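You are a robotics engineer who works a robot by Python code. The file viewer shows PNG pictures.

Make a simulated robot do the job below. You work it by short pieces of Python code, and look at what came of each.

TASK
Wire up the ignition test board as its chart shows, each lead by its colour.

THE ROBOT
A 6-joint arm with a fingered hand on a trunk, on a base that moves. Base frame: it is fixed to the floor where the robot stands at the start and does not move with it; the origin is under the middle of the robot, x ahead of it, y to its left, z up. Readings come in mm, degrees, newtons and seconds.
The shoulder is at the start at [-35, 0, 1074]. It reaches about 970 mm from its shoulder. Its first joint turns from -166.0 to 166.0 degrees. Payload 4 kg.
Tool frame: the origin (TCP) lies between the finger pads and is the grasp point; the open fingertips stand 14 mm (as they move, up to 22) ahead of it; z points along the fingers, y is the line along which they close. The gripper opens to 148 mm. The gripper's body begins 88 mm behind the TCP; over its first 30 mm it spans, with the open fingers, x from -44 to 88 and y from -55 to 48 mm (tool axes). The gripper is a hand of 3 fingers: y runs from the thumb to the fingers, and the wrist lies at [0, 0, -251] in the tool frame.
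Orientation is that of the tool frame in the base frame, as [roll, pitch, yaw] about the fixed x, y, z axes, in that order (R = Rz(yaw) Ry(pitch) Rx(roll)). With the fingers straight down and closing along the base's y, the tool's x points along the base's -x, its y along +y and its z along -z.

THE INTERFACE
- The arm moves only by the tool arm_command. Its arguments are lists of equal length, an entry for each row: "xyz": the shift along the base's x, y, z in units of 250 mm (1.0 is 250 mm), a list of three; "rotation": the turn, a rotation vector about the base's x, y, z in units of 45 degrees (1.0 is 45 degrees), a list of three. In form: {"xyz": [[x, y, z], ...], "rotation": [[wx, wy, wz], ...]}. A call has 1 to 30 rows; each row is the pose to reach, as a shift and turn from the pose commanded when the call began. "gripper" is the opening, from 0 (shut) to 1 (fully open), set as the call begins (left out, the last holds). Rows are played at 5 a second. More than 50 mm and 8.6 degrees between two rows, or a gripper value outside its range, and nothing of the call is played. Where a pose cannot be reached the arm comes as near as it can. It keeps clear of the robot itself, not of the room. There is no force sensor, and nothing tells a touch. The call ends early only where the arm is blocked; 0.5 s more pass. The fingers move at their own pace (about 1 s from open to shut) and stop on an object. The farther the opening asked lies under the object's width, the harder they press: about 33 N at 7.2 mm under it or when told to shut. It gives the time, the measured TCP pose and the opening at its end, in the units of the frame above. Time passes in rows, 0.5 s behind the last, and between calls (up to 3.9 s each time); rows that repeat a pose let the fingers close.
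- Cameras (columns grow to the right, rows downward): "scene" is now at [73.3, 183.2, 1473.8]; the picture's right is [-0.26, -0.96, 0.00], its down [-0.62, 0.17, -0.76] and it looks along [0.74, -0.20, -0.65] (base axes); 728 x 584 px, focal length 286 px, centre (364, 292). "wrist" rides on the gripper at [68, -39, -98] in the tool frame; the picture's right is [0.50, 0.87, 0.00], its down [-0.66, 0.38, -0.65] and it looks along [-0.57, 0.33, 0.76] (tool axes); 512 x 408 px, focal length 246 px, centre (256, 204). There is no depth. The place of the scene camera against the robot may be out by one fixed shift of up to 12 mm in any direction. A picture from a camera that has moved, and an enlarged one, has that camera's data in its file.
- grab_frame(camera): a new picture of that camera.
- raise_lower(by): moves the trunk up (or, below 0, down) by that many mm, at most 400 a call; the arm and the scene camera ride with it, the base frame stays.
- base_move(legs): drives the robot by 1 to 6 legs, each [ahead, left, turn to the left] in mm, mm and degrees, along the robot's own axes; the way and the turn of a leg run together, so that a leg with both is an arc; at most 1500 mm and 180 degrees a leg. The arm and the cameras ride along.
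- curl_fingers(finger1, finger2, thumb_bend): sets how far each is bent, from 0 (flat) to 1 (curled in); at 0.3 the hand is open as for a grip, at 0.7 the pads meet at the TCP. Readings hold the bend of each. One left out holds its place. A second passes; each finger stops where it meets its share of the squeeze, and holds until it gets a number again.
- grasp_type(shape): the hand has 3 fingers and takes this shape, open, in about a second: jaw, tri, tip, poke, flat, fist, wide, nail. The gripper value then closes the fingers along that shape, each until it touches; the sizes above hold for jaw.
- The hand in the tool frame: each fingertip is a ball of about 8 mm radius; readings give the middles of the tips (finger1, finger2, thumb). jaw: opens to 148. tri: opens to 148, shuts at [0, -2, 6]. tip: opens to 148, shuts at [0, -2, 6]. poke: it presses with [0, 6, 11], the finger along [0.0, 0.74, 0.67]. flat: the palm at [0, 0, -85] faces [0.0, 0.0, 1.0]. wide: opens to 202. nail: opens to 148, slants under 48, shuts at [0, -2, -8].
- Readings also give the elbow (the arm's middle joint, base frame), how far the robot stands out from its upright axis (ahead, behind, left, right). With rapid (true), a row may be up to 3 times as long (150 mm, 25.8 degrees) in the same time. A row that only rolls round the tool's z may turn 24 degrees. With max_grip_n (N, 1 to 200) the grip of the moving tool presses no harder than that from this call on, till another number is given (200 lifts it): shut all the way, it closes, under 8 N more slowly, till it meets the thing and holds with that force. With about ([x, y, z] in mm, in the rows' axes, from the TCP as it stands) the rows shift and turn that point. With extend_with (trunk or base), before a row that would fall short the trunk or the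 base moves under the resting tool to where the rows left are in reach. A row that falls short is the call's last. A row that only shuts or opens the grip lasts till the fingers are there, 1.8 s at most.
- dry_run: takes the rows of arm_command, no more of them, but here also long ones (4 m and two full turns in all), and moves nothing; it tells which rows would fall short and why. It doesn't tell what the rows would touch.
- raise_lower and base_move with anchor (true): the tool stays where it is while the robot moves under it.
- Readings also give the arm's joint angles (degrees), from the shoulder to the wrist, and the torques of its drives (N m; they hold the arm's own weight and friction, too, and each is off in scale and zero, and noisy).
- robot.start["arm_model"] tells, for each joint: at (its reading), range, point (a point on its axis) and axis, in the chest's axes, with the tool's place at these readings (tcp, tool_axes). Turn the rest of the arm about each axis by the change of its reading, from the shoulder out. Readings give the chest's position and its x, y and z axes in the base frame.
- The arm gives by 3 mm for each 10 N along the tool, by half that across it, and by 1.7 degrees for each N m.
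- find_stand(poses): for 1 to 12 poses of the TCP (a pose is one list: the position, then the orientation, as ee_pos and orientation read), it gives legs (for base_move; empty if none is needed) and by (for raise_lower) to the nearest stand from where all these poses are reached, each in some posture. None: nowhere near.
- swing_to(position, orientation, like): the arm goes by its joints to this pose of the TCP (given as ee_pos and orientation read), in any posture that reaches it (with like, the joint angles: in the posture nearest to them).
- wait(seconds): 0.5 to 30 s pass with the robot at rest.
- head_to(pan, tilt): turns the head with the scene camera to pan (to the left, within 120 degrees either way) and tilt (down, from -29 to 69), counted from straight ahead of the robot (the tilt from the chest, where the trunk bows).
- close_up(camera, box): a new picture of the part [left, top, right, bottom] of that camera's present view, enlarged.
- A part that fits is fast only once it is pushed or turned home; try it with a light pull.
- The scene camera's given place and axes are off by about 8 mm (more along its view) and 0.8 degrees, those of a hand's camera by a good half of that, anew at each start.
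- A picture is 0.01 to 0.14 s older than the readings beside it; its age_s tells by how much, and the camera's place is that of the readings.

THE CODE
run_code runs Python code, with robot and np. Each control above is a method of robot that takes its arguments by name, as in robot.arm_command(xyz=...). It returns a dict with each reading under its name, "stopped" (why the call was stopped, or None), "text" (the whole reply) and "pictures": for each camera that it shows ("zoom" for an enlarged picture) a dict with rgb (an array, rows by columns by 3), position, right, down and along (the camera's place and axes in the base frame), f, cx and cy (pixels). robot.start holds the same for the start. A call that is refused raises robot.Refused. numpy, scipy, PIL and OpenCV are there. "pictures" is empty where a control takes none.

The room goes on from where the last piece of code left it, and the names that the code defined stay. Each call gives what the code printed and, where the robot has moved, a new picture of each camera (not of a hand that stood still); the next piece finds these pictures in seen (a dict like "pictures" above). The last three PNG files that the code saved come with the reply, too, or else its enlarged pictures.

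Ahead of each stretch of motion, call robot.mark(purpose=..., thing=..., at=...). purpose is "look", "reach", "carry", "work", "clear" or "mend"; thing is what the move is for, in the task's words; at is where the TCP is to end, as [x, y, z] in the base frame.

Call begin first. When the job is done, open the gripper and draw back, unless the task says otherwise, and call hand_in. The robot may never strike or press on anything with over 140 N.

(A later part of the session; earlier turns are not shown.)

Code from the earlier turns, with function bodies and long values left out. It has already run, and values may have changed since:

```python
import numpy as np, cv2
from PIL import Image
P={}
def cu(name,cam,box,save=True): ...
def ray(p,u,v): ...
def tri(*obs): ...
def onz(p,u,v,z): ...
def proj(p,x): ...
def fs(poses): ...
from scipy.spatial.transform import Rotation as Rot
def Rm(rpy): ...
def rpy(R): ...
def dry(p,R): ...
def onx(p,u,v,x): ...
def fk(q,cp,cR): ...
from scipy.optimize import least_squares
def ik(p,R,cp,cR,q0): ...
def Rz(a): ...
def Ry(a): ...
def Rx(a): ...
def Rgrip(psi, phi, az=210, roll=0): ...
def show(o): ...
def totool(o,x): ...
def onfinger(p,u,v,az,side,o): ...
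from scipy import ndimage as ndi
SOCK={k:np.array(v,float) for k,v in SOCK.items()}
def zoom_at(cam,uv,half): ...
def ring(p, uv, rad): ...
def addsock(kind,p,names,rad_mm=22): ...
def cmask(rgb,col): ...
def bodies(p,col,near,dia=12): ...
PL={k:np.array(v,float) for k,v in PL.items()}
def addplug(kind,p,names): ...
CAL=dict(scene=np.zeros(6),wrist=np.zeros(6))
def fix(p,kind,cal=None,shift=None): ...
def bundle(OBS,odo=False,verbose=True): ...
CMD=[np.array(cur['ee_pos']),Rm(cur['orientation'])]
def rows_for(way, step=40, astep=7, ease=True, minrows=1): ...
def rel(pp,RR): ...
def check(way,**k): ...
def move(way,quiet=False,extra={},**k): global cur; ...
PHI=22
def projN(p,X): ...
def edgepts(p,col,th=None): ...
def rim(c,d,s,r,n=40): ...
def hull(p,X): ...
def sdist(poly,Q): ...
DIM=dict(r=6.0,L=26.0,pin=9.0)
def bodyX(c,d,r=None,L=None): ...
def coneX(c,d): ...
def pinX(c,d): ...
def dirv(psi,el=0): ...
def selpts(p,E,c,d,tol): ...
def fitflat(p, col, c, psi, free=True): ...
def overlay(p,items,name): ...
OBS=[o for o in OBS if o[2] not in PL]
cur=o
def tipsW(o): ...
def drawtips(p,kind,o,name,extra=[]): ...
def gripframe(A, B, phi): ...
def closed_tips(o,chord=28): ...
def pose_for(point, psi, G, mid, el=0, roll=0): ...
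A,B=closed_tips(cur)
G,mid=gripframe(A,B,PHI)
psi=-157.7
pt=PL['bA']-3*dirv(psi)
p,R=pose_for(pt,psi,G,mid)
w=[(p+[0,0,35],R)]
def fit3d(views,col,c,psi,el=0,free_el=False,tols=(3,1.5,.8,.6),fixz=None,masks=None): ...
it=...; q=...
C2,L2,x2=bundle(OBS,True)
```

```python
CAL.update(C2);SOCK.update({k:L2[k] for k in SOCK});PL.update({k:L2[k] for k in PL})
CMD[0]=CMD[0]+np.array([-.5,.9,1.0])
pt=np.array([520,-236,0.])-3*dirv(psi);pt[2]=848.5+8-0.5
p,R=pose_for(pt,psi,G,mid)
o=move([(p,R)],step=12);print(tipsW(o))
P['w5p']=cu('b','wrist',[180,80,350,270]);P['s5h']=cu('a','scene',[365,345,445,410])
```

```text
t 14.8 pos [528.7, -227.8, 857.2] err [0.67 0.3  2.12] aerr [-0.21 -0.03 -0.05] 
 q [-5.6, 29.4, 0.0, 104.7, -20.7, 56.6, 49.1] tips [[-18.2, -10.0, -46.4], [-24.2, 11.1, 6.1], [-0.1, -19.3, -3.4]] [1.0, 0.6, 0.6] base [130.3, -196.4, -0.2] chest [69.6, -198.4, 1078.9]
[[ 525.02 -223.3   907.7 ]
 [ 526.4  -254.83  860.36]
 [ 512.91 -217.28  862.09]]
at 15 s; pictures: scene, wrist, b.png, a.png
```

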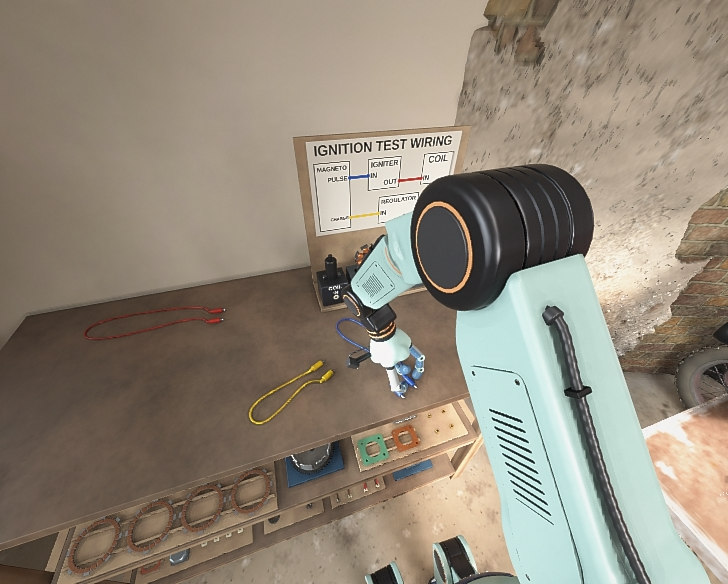

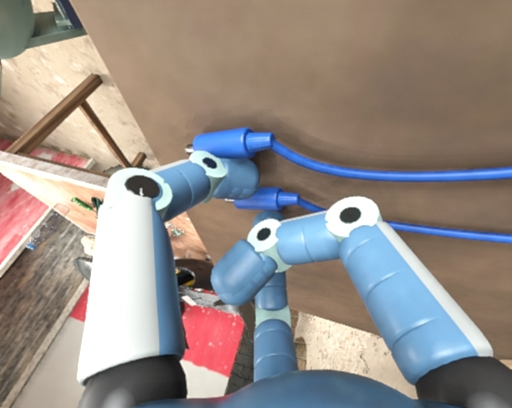

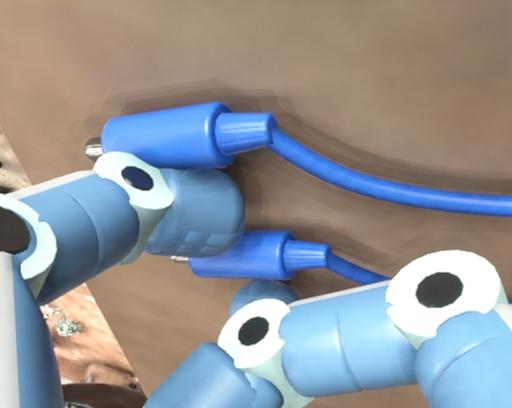

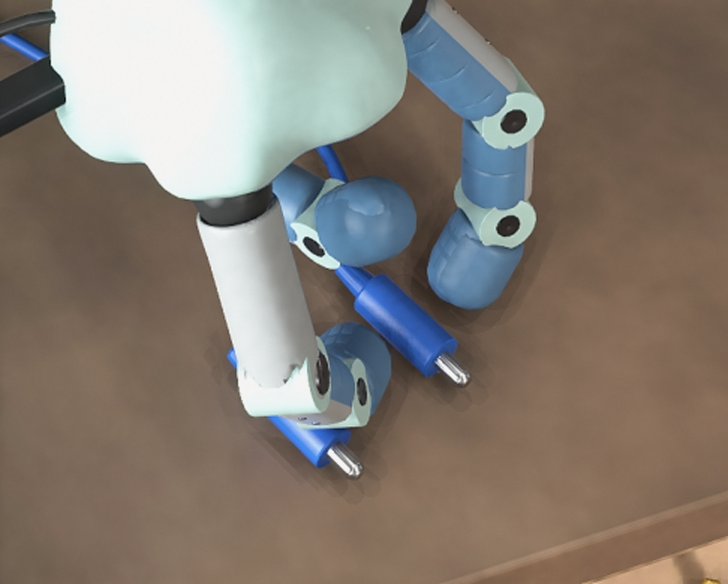

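```python
o=move([(CMD[0]+[0,0,3.3],CMD[1])],extra=dict(max_grip_n=16));print(tipsW(o))
o=robot.curl_fingers(finger2=0.74,thumb_bend=0.74);show(o);cur=o;print(tipsW(o))
P['w6p']=cu('b','wrist',[180,80,350,270]);P['s6h']=cu('a','scene',[365,345,445,410])
```

```text
t 15.5 pos [528.5, -228.4, 859.1] err [ 0.47 -0.3   0.72] aerr [-0.26 -0.11 -0.01] 
 q [-5.6, 29.0, 0.0, 104.8, -20.7, 56.7, 49.0] tips [[-18.2, -10.0, -46.4], [-20.5, 15.9, 7.0], [-0.2, -17.3, -2.9]] [1.0, 0.6, 0.61] base [130.3, -196.4, -0.2] chest [69.5, -198.4, 1078.9]
[[ 524.75 -223.87  909.59]
 [ 531.68 -255.08  859.54]
 [ 514.24 -219.11  863.37]]
stopped : None
time : 16.8
ee_pos : [527.6, -229.1, 861.5]
orientation : [-174.5, 23.8, 62.2]
finger_gap : 29.3
bend : [1.0, 0.64, 0.85]
fingertips : [[-18.2, -10.0, -46.4], [-15.8, 9.9, 7.0], [-0.5, 12.9, -13.3]]
joint angles : [-5.7, 28.9, 0.0, 104.7, -20.9, 57.0, 49.2]
robot x, y, heading : [130.3, -196.5, -0.2]
stands out : [522.0, 302.0, 355.0, 260.0]
chest position : [69.3, -198.9, 1078.9]
[[ 523.84 -224.43  911.98]
 [ 527.49 -249.    860.63]
 [ 542.13 -231.8   872.68]]
at 17 s; pictures: scene, wrist, b.png, a.png
```

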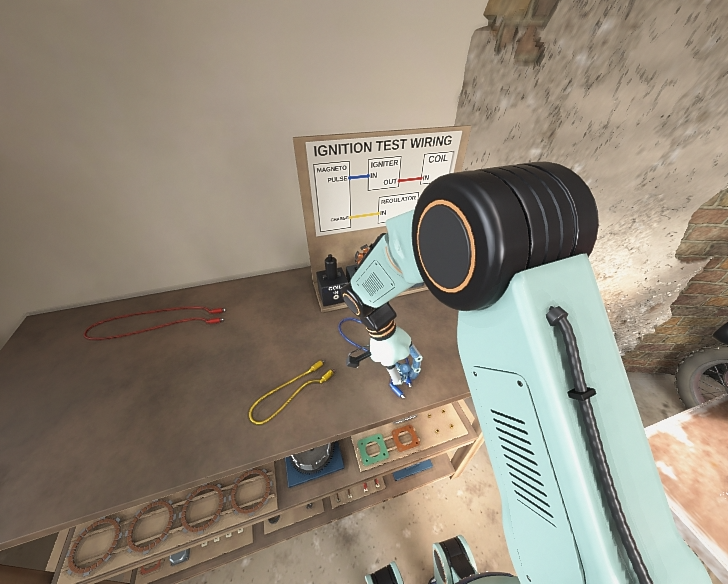

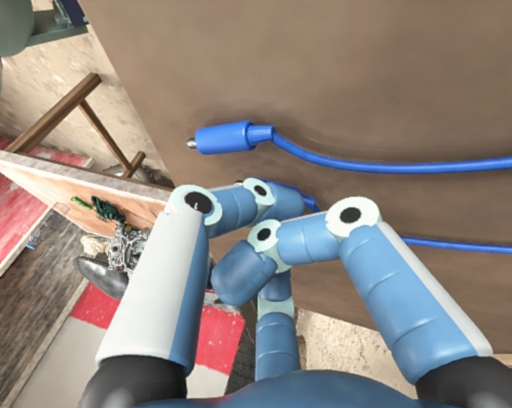

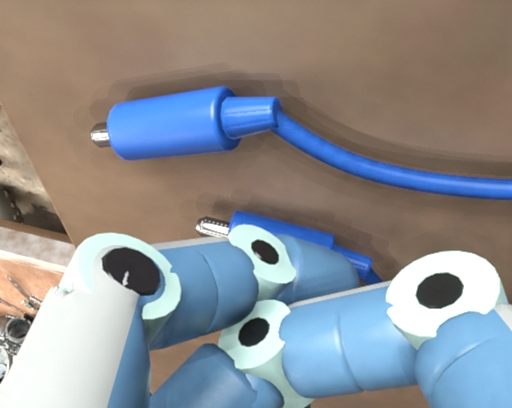

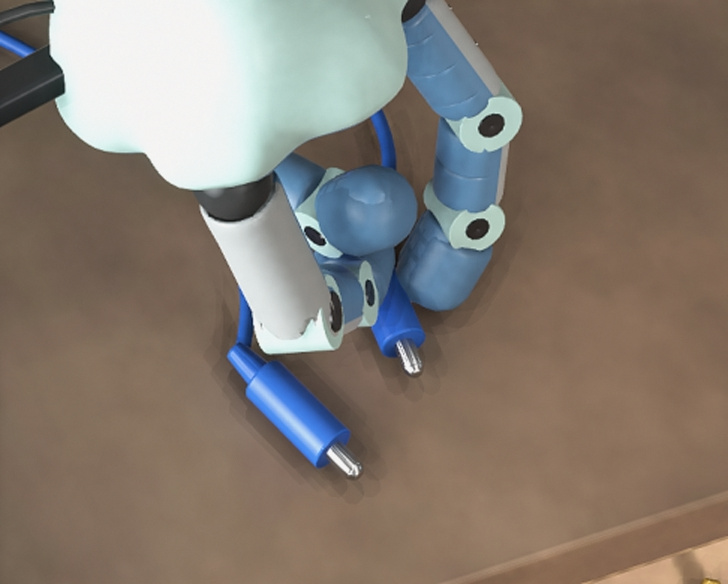

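```python
robot.mark(purpose='mend',thing='blue lead, first plug',at=list(map(float,CMD[0]+[0,0,35])))
o=move([(CMD[0]+[0,0,35],CMD[1])],step=18)
o=robot.curl_fingers(finger2=0.48,thumb_bend=0.48);show(o);cur=o
P['w7p']=cu('b','wrist',[180,60,350,230]);P['s7h']=cu('a','scene',[355,335,455,410])
```

```text
t 18.2 pos [526.6, -229.8, 893.9] err [-1.43 -1.7   0.52] aerr [-0.12 -0.07 -0.15] 
 q [-5.6, 25.1, 0.0, 104.7, -19.8, 60.4, 47.3] tips [[-18.2, -10.0, -46.4], [-10.0, 11.3, 5.3], [0.1, 2.1, -4.9]] [1.0, 0.67, 0.74] base [130.3, -196.4, -0.2] chest [69.6, -198.5, 1078.9]
stopped : None
time : 19.4
ee_pos : [526.7, -229.8, 893.8]
orientation : [-174.2, 23.6, 62.4]
finger_gap : 34.0
bend : [1.0, 0.55, 0.61]
fingertips : [[-18.2, -10.0, -46.4], [-31.3, 18.5, 6.1], [0.8, -19.4, -0.9]]
joint angles : [-5.6, 25.2, 0.0, 104.6, -19.7, 60.5, 47.3]
robot x, y, heading : [130.3, -196.4, -0.2]
stands out : [521.0, 302.0, 356.0, 260.0]
chest position : [69.6, -198.4, 1078.9]
at 19 s; pictures: scene, wrist, b.png, a.png
```

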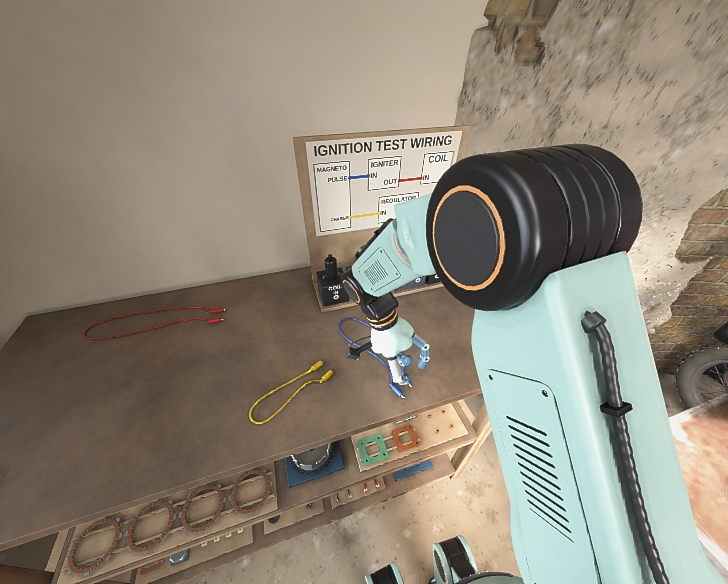

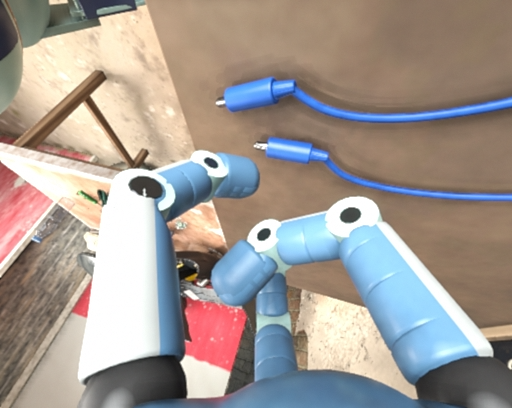

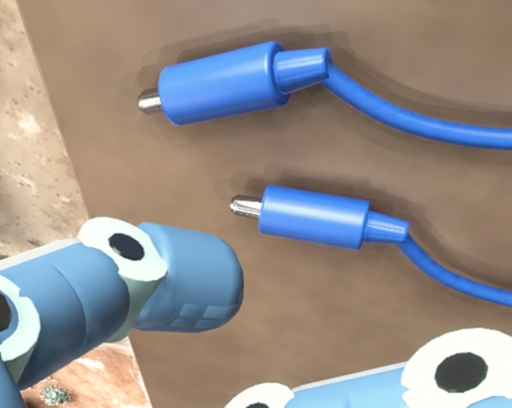

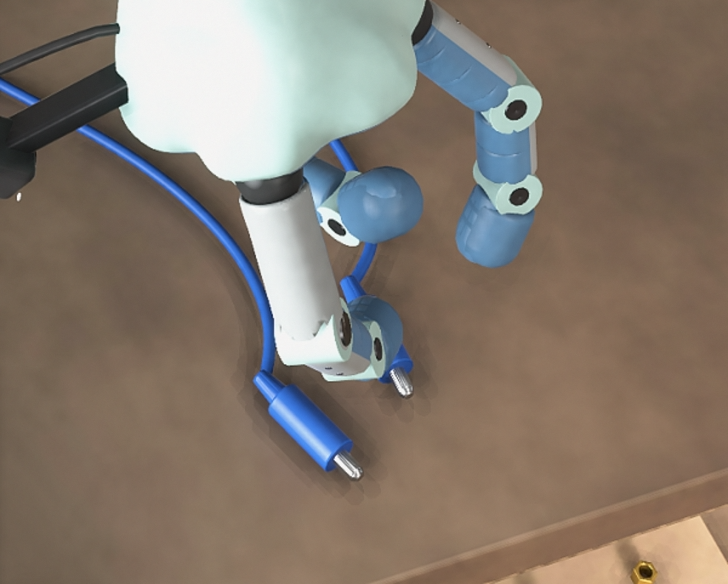

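```python
for i in range(3):
    o=robot.wait(seconds=0.6);print(o['time'],o['bend'],o['fingertips'],o['ee_pos'],o['orientation']);cur=o
```

```text
20.0 [1.0, 0.48, 0.42] [[-18.2, -10.0, -46.4], [-41.3, 23.7, 5.7], [-0.3, -34.8, -1.2]] [526.7, -229.8, 893.8] [-174.2, 23.6, 62.4]
20.6 [1.0, 0.48, 0.42] [[-18.2, -10.0, -46.4], [-41.3, 23.7, 5.7], [-0.2, -35.8, -2.1]] [526.7, -229.8, 893.8] [-174.2, 23.6, 62.4]
21.2 [1.0, 0.48, 0.42] [[-18.2, -10.0, -46.4], [-41.3, 23.7, 5.7], [0.2, -35.8, -2.5]] [526.7, -229.8, 893.8] [-174.2, 23.6, 62.4]
at 21 s; pictures: scene, wrist
```

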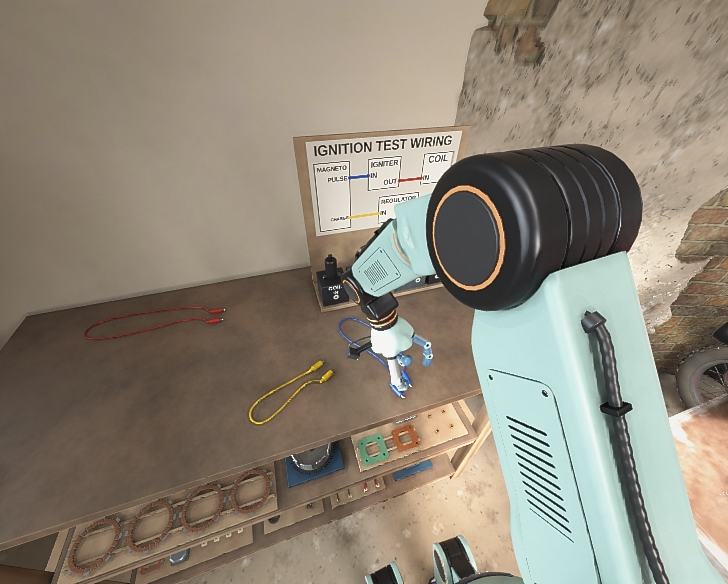

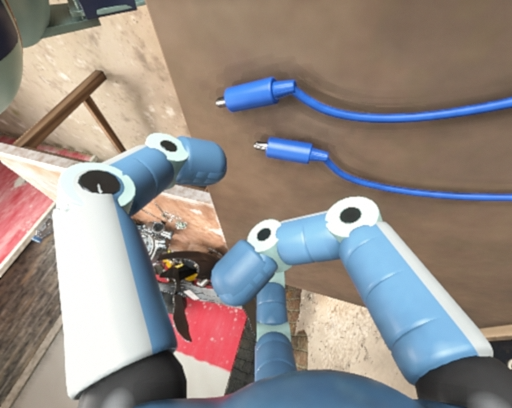

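```python
o=robot.arm_command(xyz=[[0,0,0.04]],rotation=[[0,0,0]],gripper=0.5);CMD[0]=CMD[0]+[0,0,10];show(o);cur=o
o=robot.wait(seconds=0.6);print(o['time'],o['bend'],o['fingertips']);cur=o
```

```text
stopped : None
time : 21.8
ee_pos : [527.6, -229.6, 904.4]
orientation : [-174.2, 23.6, 62.4]
finger_gap : 104.2
bend : [0.53, 0.5, 0.34]
fingertips : [[34.9, 20.8, 6.2], [-39.3, 23.6, 6.4], [-0.1, -60.8, 5.9]]
joint angles : [-5.6, 24.1, 0.0, 104.4, -19.5, 61.8, 46.8]
robot x, y, heading : [130.3, -196.4, -0.2]
stands out : [520.0, 302.0, 356.0, 260.0]
chest position : [69.7, -198.4, 1078.9]
22.5 [0.5, 0.5, 0.47] [[38.6, 21.9, 6.1], [-38.8, 22.4, 6.2], [-0.2, -50.2, 6.2]]
at 22 s; pictures: scene, wrist
```

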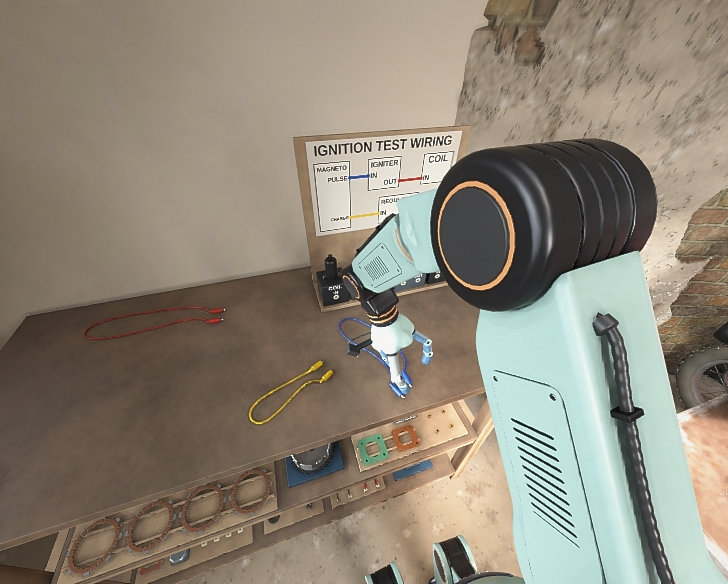

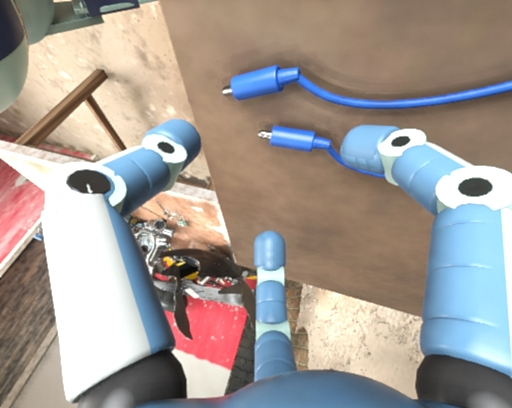

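```python
def rd(o): print(o['time'],o['bend'],o['fingertips'])
o=robot.curl_fingers(finger1=1.0);rd(o)
o=robot.wait(seconds=1.0);rd(o)
o=robot.curl_fingers(finger2=0.60,thumb_bend=0.60);rd(o)
o=robot.wait(seconds=0.6);rd(o);cur=o
```

```text
23.8 [0.74, 0.5, 0.49] [[5.1, 2.3, -5.2], [-38.8, 23.1, 5.8], [0.1, -45.9, 5.9]]
24.8 [0.92, 0.5, 0.36] [[-15.9, -9.0, -31.0], [-38.8, 23.1, 5.8], [0.1, -45.9, 5.9]]
26.1 [1.0, 0.6, 0.61] [[-18.2, -9.6, -44.7], [-22.7, 14.7, 5.7], [0.0, -22.3, 1.3]]
26.7 [1.0, 0.6, 0.61] [[-18.2, -9.6, -44.7], [-22.7, 14.7, 5.7], [0.4, -16.2, -2.0]]
at 27 s; pictures: scene, wrist
```

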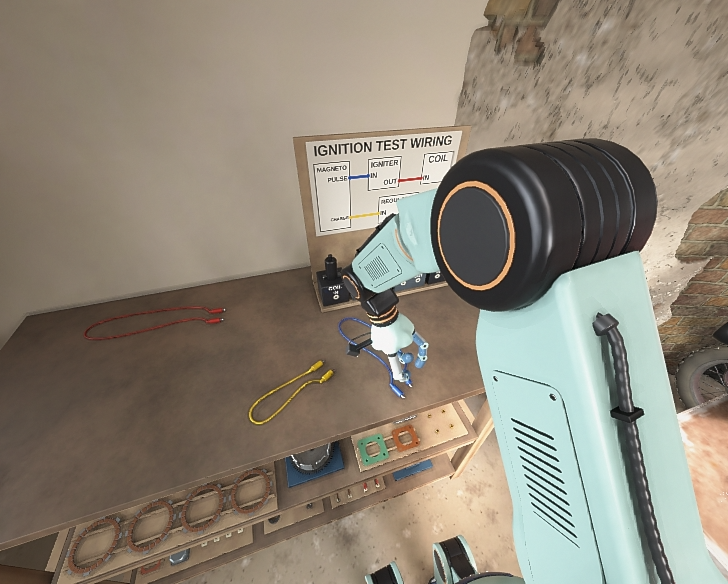

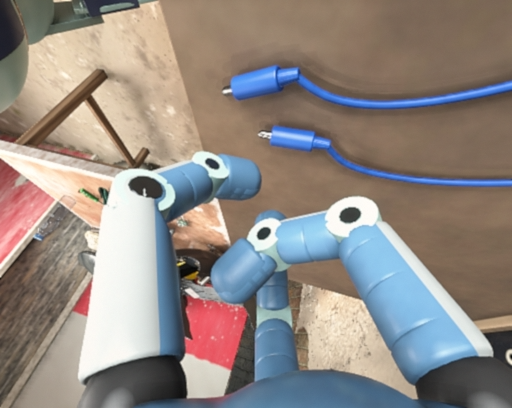

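```python
DIM.update(r=6.15,L=26.6,pin=9.4)
P['w8p']=cu('b','wrist',[200,50,350,170],False)
q=fix(P['w8p'],'wrist')
rA=fit3d([q],'blue',PL['bA']+[3,0,2],-178,tols=(6,3,1.5,.8,.6));rB=fit3d([q],'blue',PL['bB']+[0,0,2],-157.7);print(rA,rB)
overlay(q,[(r[0][:3],dirv(r[0][3])) for r in (rA,rB)],'b')
A=np.array([0,-15,6.]);B=np.array([-14.5,8.4,6.]);G,mid=gripframe(A,B,PHI);print(G,mid)
```

```text
(array([ 528.53, -231.75,  854.49, -177.78,    0.  ]), np.float64(0.09032174421844973), [324]) (array([ 505.67, -198.34,  853.99, -158.05,   -0.  ]), np.float64(0.04189777509235092), [372])
[[-0.79 -0.53 -0.32]
 [-0.49  0.85 -0.2 ]
 [ 0.37  0.   -0.93]] [-7.25 -3.3   6.  ]
at 27 s; pictures: b.png
```

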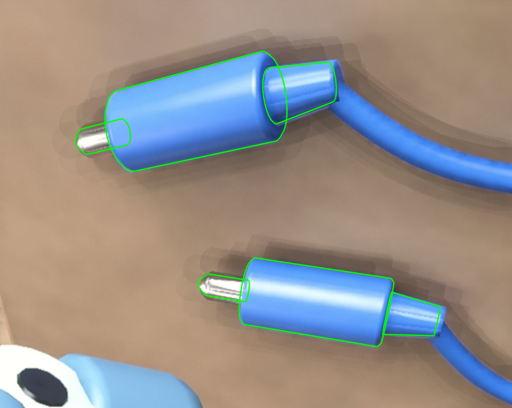

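```python
psi=rA[0][3];c=rA[0][:3].copy()
def left(psi): return dirv(psi+90)
def grasp_pose(c,psi,zb,back=2.0,side=1.3,roll=0):
    pt=np.r_[c[:2],zb]-back*dirv(psi)-side*left(psi)   # thumb is on the right of the pin
    return pose_for(pt,psi,G,mid,roll=roll)
p,R=grasp_pose(c,psi,860.3)
print([Rz(psi).T@(p+R@t-np.r_[c[:2],860.3]) for t in (A,B)])
CMD[0]=CMD[0]+np.array([-.7,-1.0,.6])
robot.mark(purpose='reach',thing='blue lead, first plug',at=list(map(float,p)))
o=move([(p+[0,0,30],R)],astep=4,extra=dict(gripper=0.088))
o=robot.wait(seconds=0.6);rd(o)
o=robot.curl_fingers(finger1=1.0,finger2=0.59);rd(o);cur=o
```

```text
[array([ -2.  , -15.06,   0.  ]), array([-2.  , 12.46,  0.  ])]
t 29.0 pos [539.8, -228.1, 893.5] err [-0.21  0.89  0.6 ] aerr [ 0.03 -0.06  0.03] 
 q [2.8, 29.0, 0.0, 96.1, -1.5, 67.1, 53.9] tips [[10.0, 6.4, 5.0], [-9.9, 5.9, 4.6], [-0.3, -19.8, 4.7]] [0.68, 0.69, 0.63] base [130.3, -196.4, -0.2] chest [69.6, -198.4, 1078.9]
29.7 [0.68, 0.68, 0.66] [[11.0, 6.2, 6.0], [-11.0, 6.2, 5.7], [-0.2, -13.7, 5.8]]
31.0 [0.87, 0.59, 0.66] [[-16.0, -10.0, -18.9], [-24.2, 14.2, 6.4], [0.1, -15.3, 6.5]]
at 31 s; pictures: scene, wrist
```

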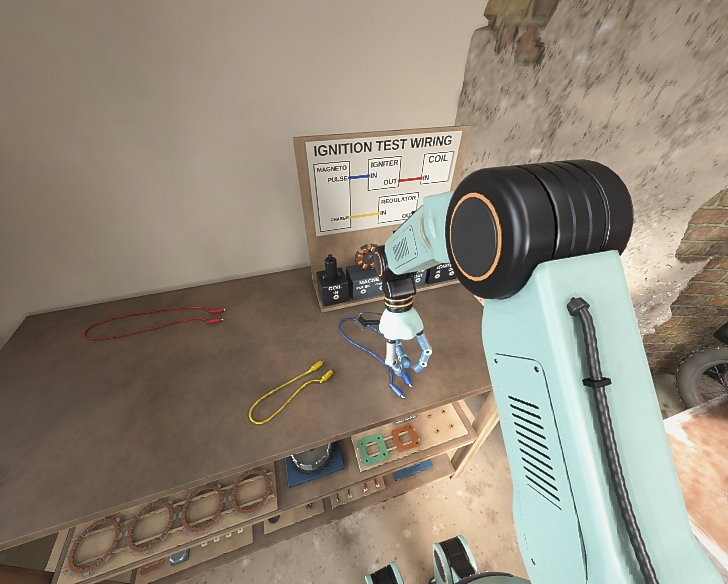

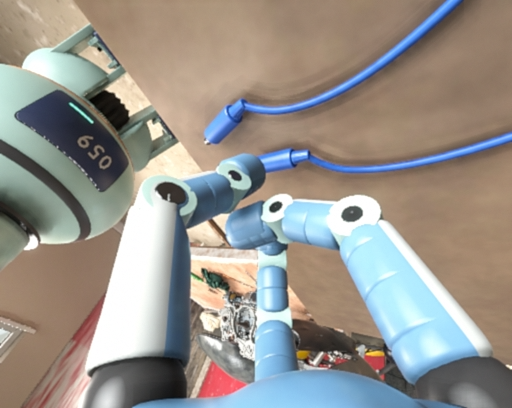

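```python
P['w9p']=cu('b','wrist',[190,85,340,205],False)
q=fix(P['w9p'],'wrist')
r1=fit3d([q],'blue',rB[0][:3],-158,fixz=854.2);print(r1, rB[0])
print(totool(cur,P['w9p']['position']))
o=move([(p+[0,0,0.3],R)],step=12);print(tipsW(o))
P['w5p']=cu('b','wrist',[180,110,350,270]);P['s5h']=cu('a','scene',[365,345,445,410])
```

```text
(array([ 505.21, -199.36,  854.21, -158.18,    0.  ]), np.float64(0.08280331890462088), [248]) [ 505.67 -198.34  853.99 -158.05   -0.  ]
[ 68.56 -39.23 -98.02]
t 32.3 pos [541.0, -228.9, 863.1] err [ 0.99  0.09 -0.1 ] aerr [ 0.11 -0.01  0.1 ] 
 q [2.8, 32.1, 0.0, 96.6, -1.6, 63.6, 54.1] tips [[-18.7, -11.6, -35.8], [-24.2, 14.2, 6.4], [0.1, -15.3, 6.5]] [0.95, 0.59, 0.35] base [130.3, -196.4, -0.2] chest [69.6, -198.4, 1078.9]
[[ 534.01 -229.25  904.54]
 [ 527.48 -254.28  862.02]
 [ 530.65 -216.24  860.08]]
at 32 s; pictures: scene, wrist, b.png, a.png
```

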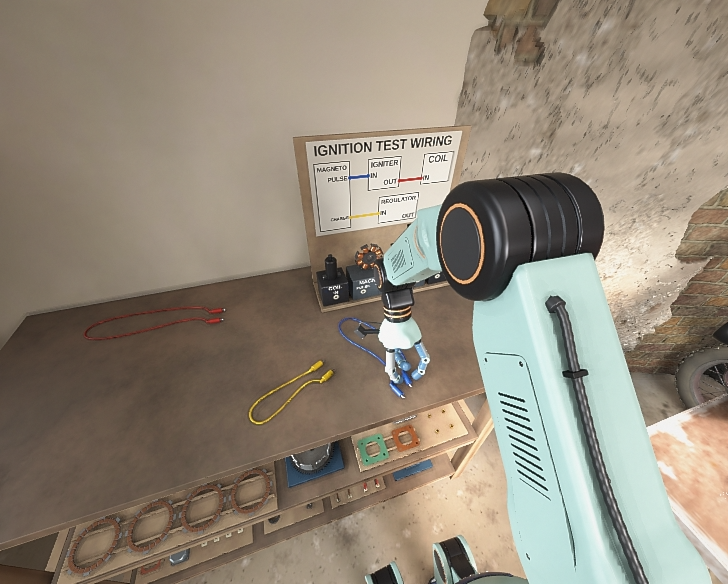

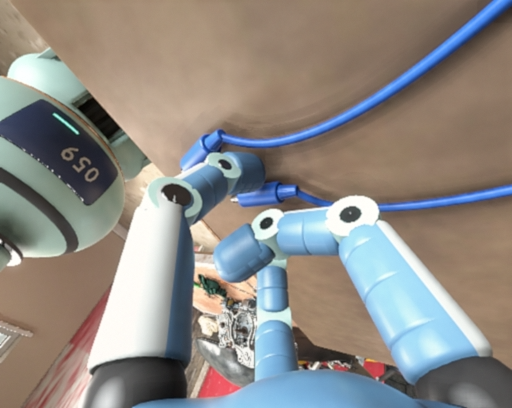

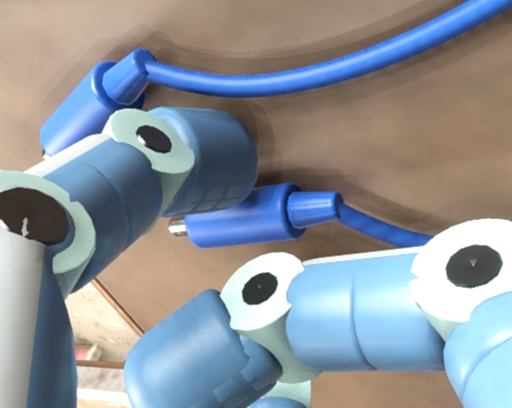

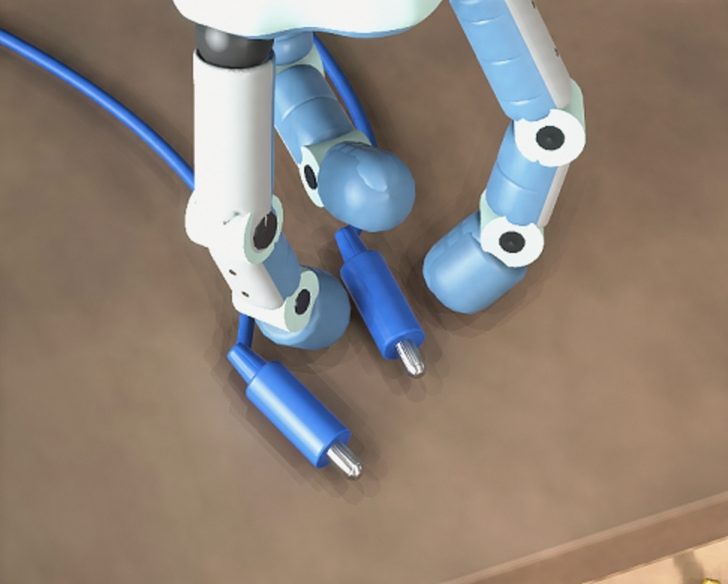

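```python
o=move([(CMD[0]+[0,0,-1.2],CMD[1])]);print(tipsW(o))
o=robot.curl_fingers(finger2=0.72);rd(o);cur=o;print(o['ee_pos'],tipsW(o))
P['w6p']=cu('b','wrist',[180,110,350,270]);P['s6h']=cu('a','scene',[365,345,445,410])
```

```text
t 33.0 pos [541.0, -228.8, 863.0] err [0.99 0.19 1.  ] aerr [ 0.11 -0.01  0.2 ] 
 q [2.8, 32.1, 0.0, 96.6, -1.5, 63.6, 54.0] tips [[-18.4, -10.3, -45.4], [-24.2, 14.2, 6.4], [0.1, -15.3, 6.5]] [1.0, 0.59, 0.35] base [130.3, -196.4, -0.2] chest [69.5, -198.4, 1078.9]
[[ 538.51 -229.93  912.98]
 [ 527.52 -254.21  861.92]
 [ 530.63 -216.16  859.98]]
34.1 [1.0, 0.62, 0.35] [[-18.4, -10.3, -45.4], [-18.4, 10.4, 8.6], [0.1, -15.3, 6.5]]
[541.2, -229.4, 863.9] [[ 538.7  -230.23  913.89]
 [ 529.31 -248.44  859.81]
 [ 530.85 -216.76  860.8 ]]
at 34 s; pictures: scene, wrist, b.png, a.png
```

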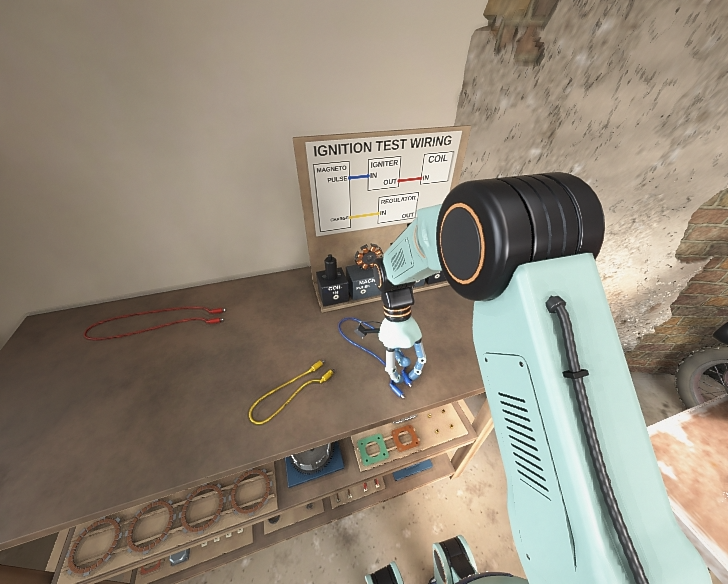

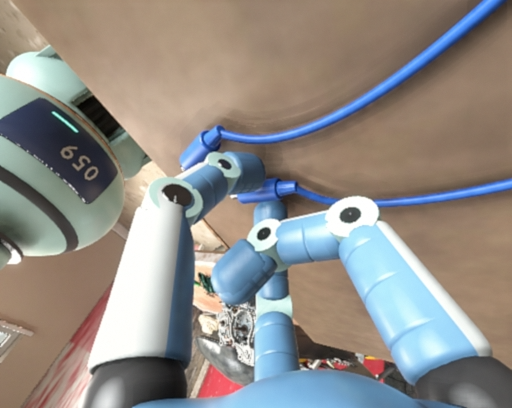

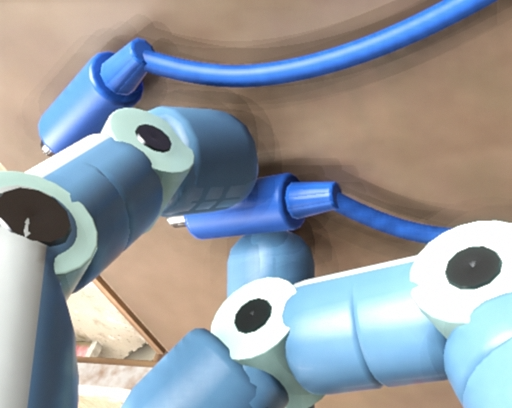

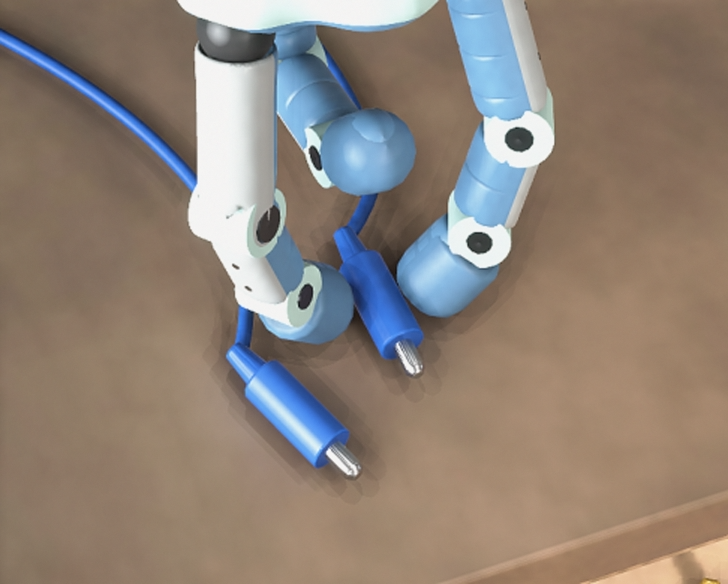

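```python
o=robot.wait(seconds=0.8);rd(o);cur=o;print(o['ee_pos'],tipsW(o))
P['w6p']=cu('b','wrist',[180,110,350,270]);P['s6h']=cu('a','scene',[365,345,445,410])
```

```text
34.9 [1.0, 0.63, 0.35] [[-18.4, -10.3, -45.4], [-17.8, 9.2, 9.9], [0.1, -15.3, 6.5]]
[541.0, -229.3, 863.9] [[ 538.5  -230.13  913.89]
 [ 528.46 -247.04  858.65]
 [ 530.65 -216.66  860.8 ]]
at 35 s; pictures: scene, wrist, b.png, a.png
```

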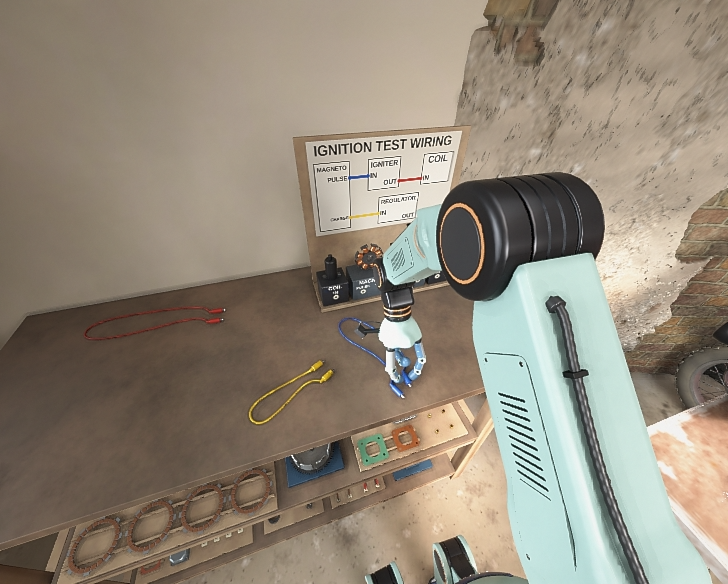

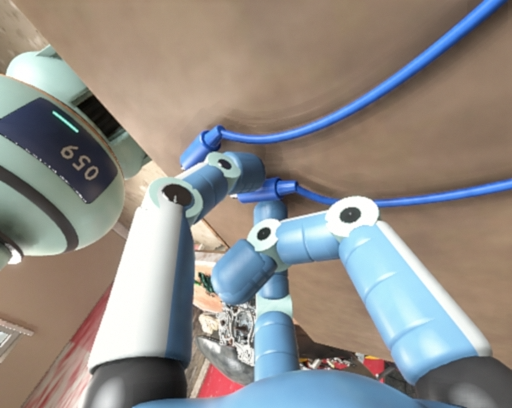

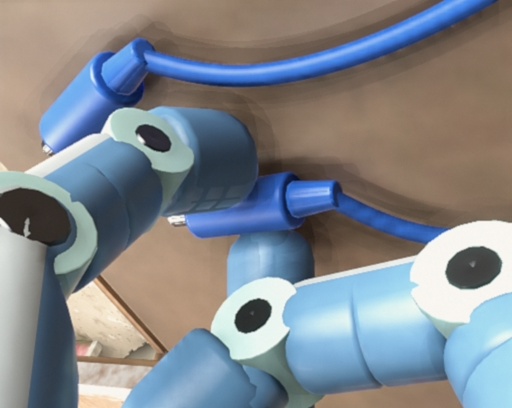

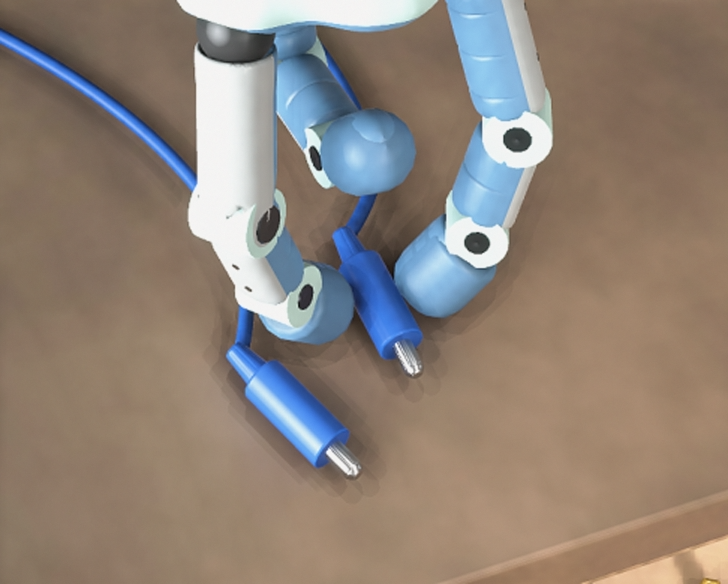

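```python
def rot_about(pR,point,axis,deg):
    Q=Rot.from_rotvec(np.array(axis)/np.linalg.norm(axis)*np.radians(deg)).as_matrix()
    return point+Q@(pR[0]-point),Q@pR[1]
th=CMD[0]+CMD[1]@np.array(cur['fingertips'][2])
p2,R2=rot_about(CMD,th,dirv(psi),7)
o=move([(p2+[0,0,.5],R2)],astep=2.5,ease=False);print(tipsW(o))
P['w6p']=cu('b','wrist',[180,110,350,270]);P['s6h']=cu('a','scene',[365,345,445,410])
```

```text
t 36.0 pos [541.0, -227.3, 863.8] err [ 1.01  1.23 -0.27] aerr [-0.07 -0.1   0.17] 
 q [-0.4, 31.8, 0.0, 97.1, -8.2, 63.4, 62.8] tips [[-18.4, -10.3, -45.4], [-11.1, 8.1, 8.9], [0.1, -15.3, 6.5]] [1.0, 0.66, 0.35] base [130.3, -196.4, -0.2] chest [69.9, -199.0, 1079.1]
[[ 538.17 -222.19  913.52]
 [ 533.45 -241.04  859.09]
 [ 530.66 -215.14  859.16]]
at 36 s; pictures: scene, wrist, b.png, a.png
```

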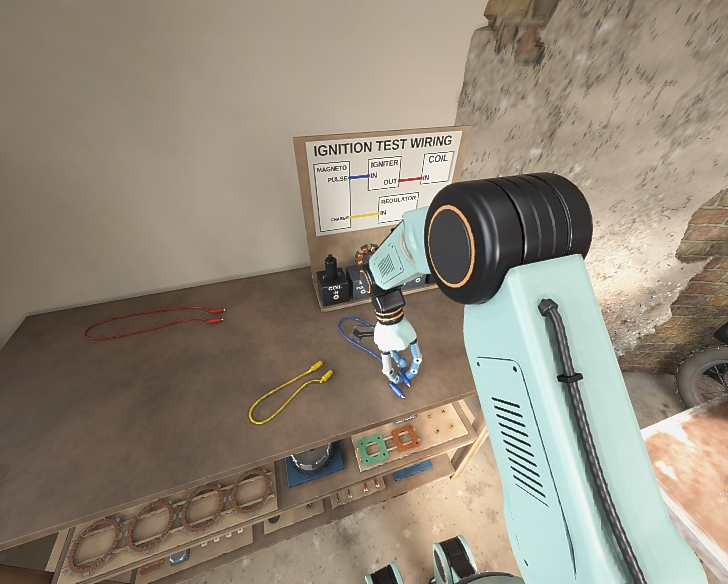

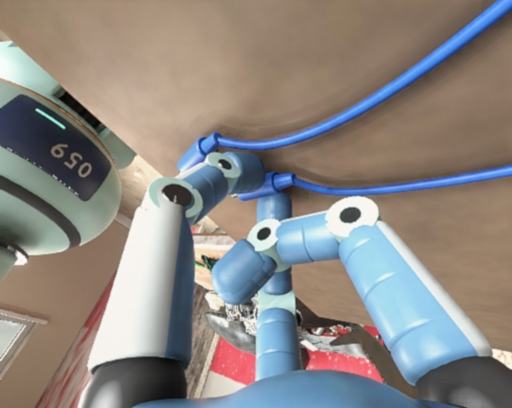

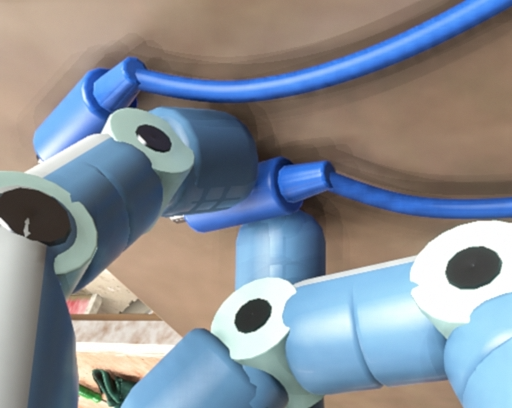

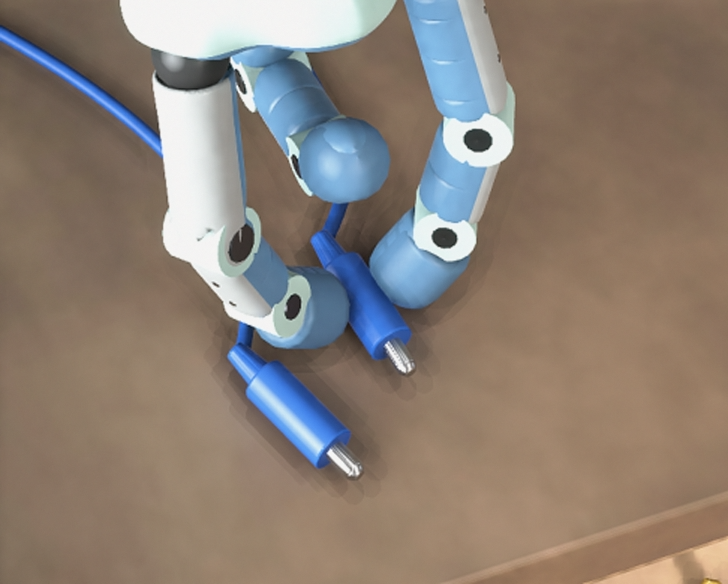

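```python
robot.mark(purpose='carry',thing='blue lead, first plug',at=list(map(float,CMD[0]+[0,0,14])))
o=move([(CMD[0]+[0,0,14],CMD[1])],step=5,ease=False);print(tipsW(o))
P['w6p']=cu('b','wrist',[180,110,350,270]);P['s6h']=cu('a','scene',[365,345,445,410])
```

```text
t 37.0 pos [541.2, -227.9, 878.1] err [1.21 0.63 0.03] aerr [-0.07 -0.1   0.17] 
 q [-0.4, 30.4, 0.0, 97.0, -8.1, 64.9, 62.5] tips [[-18.4, -10.3, -45.4], [-5.0, 4.3, 8.1], [0.1, -15.3, 6.5]] [1.0, 0.69, 0.35] base [130.3, -196.4, -0.2] chest [69.9, -198.9, 1079.1]
[[ 538.37 -222.79  927.82]
 [ 536.64 -235.17  872.15]
 [ 530.86 -215.74  873.46]]
at 37 s; pictures: scene, wrist, b.png, a.png
```

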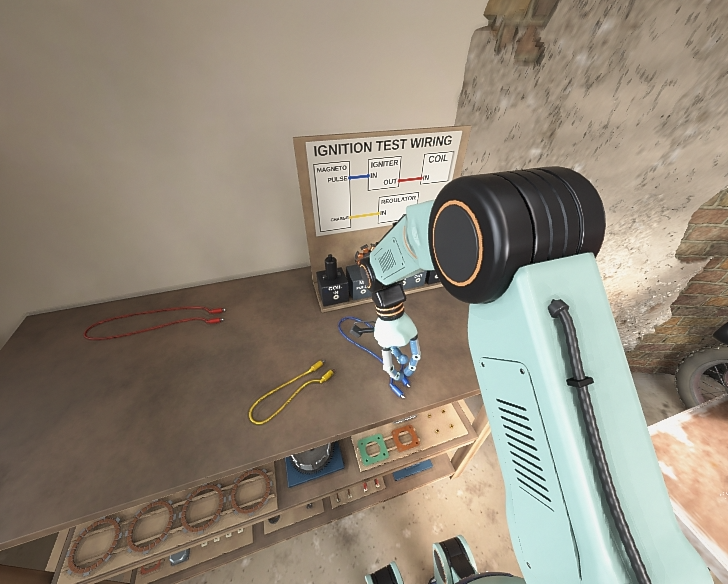

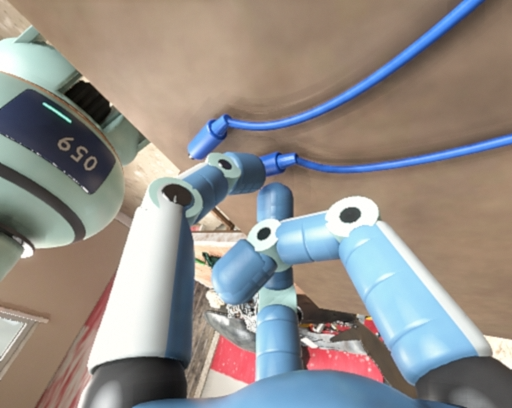

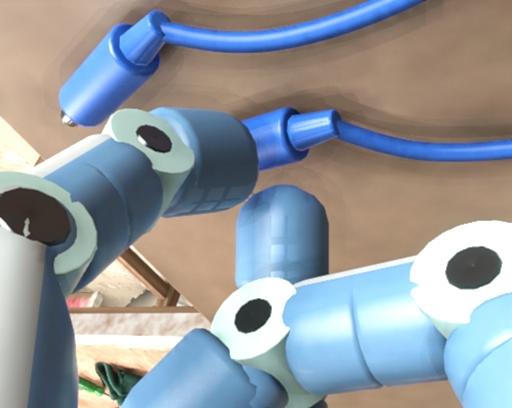

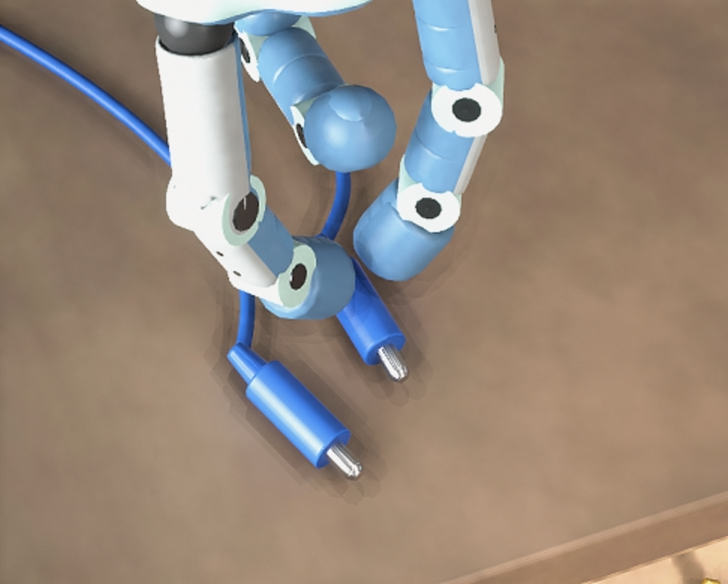

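```python
import os,glob
fs_=sorted(glob.glob('*'));print(len(fs_));print([f for f in fs_])
```

```text
12
['a.png', 'b.png', 'c.png', 'now.json', 'pics', 'printed.txt', 'red0.png', 'wz0.png', 'wz1.png', 'z0.png', 'z1.png', 'z2.png']
at 37 s; pictures: none, as the robot has not moved
```

```python
print([f for f in sorted(os.listdir('pics')) if 'wrist' in f])
```

```text
['000_wrist.json', '000_wrist.png', '001_wrist.json', '001_wrist.png', '012_wrist.json', '012_wrist.png', '015_wrist.json', '015_wrist.png', '021_wrist.json', '021_wrist.png', '034_wrist.json', '034_wrist.png', '040_wrist.json', '040_wrist.png', '041_wrist.json', '041_wrist.png', '050_wrist.json', '050_wrist.png', '052_wrist.json', '052_wrist.png', '059_wrist.json', '059_wrist.png', '065_wrist.json', '065_wrist.png', '071_wrist.json', '071_wrist.png', '076_wrist.json', '076_wrist.png', '081_wrist.json', '081_wrist.png', '085_wrist.json', '085_wrist.png', '088_wrist.json', '088_wrist.png', '093_wrist.json', '093_wrist.png', '098_wrist.json', '098_wrist.png', '103_wrist.json', '103_wrist.png', '108_wrist.json', '108_wrist.png', '112_wrist.json', '112_wrist.png', '116_wrist.json', '116_wrist.png', '120_wrist.json', '120_wrist.png']
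at 37 s; pictures: none, as the robot has not moved
```

```python
def cap(im,uv,r=22):
    u,v=uv;sub=im[v-r:v+r,u-r:u+r].astype(float);big=cv2.resize(sub,None,fx=4,fy=4,interpolation=cv2.INTER_CUBIC)
    m=ndi.binary_fill_holes((big[...,1]<135)&(big[...,2]-big[...,0]<25)&(big[...,0]-big[...,2]<25));m=ndi.binary_opening(m,iterations=5);lab,n=ndi.label(m)
    l=lab[4*r,4*r]
    if l==0: return None
    cy,cx=ndi.center_of_mass(lab==l);return np.array([(cx+.5)/4+u-r,(cy+.5)/4+v-r]),(lab==l).sum()/16
D=[('000',270,(-0.6,-81.2,6.3),(91,181),(100,117)),('000',30,(71.8,41.2,6.4),(497,187),(470,120)),
('088',270,(-0.2,-50.2,6.2),(88,181),(165,147)),('088',30,(38.6,21.9,6.1),(475,187),(401,142)),
('034',270,(-1,-24.2,7.1),(148,188),(219,168)),('034',30,(9.6,5.8,4.3),(398,197),(329,168)),
('052',270,(0.1,-16,0.7),(154,188),(217,164)),('052',30,(-18.2,-10,-46.4),(350,215),(264,234)),
('108',270,(0.1,-15.3,6.5),(177,196),(225,165)),('085',270,(0.2,-35.8,-2.5),(97,181),(167,146))]
import json
FD=[]
for n,az,tip,pip,dip in D:
    im=np.array(Image.open(f'pics/{n}_wrist.png').convert('RGB'));im=np.pad(im,((0,40),(0,40),(0,0)),mode='edge')
    a_,b_=cap(im,pip),cap(im,dip);print(n,az,a_,b_)
    FD.append((az,np.array(tip),pip if a_ is None else a_[0],dip if b_ is None else b_[0]))
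ims=[np.array(Image.open(f'pics/{n}_wrist.png').convert('RGB')) for n in ('088','034','052','108','085','081')]
Image.fromarray(np.vstack([np.hstack(ims[:3]),np.hstack(ims[3:])])).save('a.png')
```

```text
000 270 (array([ 91.87, 181.76]), np.float64(813.0625)) (array([ 99.85, 116.16]), np.float64(172.125))
000 30 (array([498.3 , 187.29]), np.float64(652.625)) (array([467.6 , 120.21]), np.float64(221.75))
088 270 (array([ 88.93, 181.93]), np.float64(760.0625)) (array([166.22, 147.62]), np.float64(122.875))
088 30 (array([475.3 , 187.27]), np.float64(475.125)) (array([400.69, 141.45]), np.float64(131.6875))
034 270 (array([148.1, 196.8]), np.float64(987.6875)) None
034 30 None None
052 270 (array([156.14, 188.84]), np.float64(495.4375)) (array([217.35, 164.53]), np.float64(90.3125))
052 30 (array([350.3 , 215.12]), np.float64(251.5)) (array([263.76, 234.24]), np.float64(122.75))
108 270 (array([179.28, 196.49]), np.float64(526.0625)) (array([225.31, 164.23]), np.float64(86.25))
085 270 (array([ 99.47, 182.04]), np.float64(710.8125)) (array([168.92, 145.99]), np.float64(121.8125))
at 37 s; pictures: a.png
```

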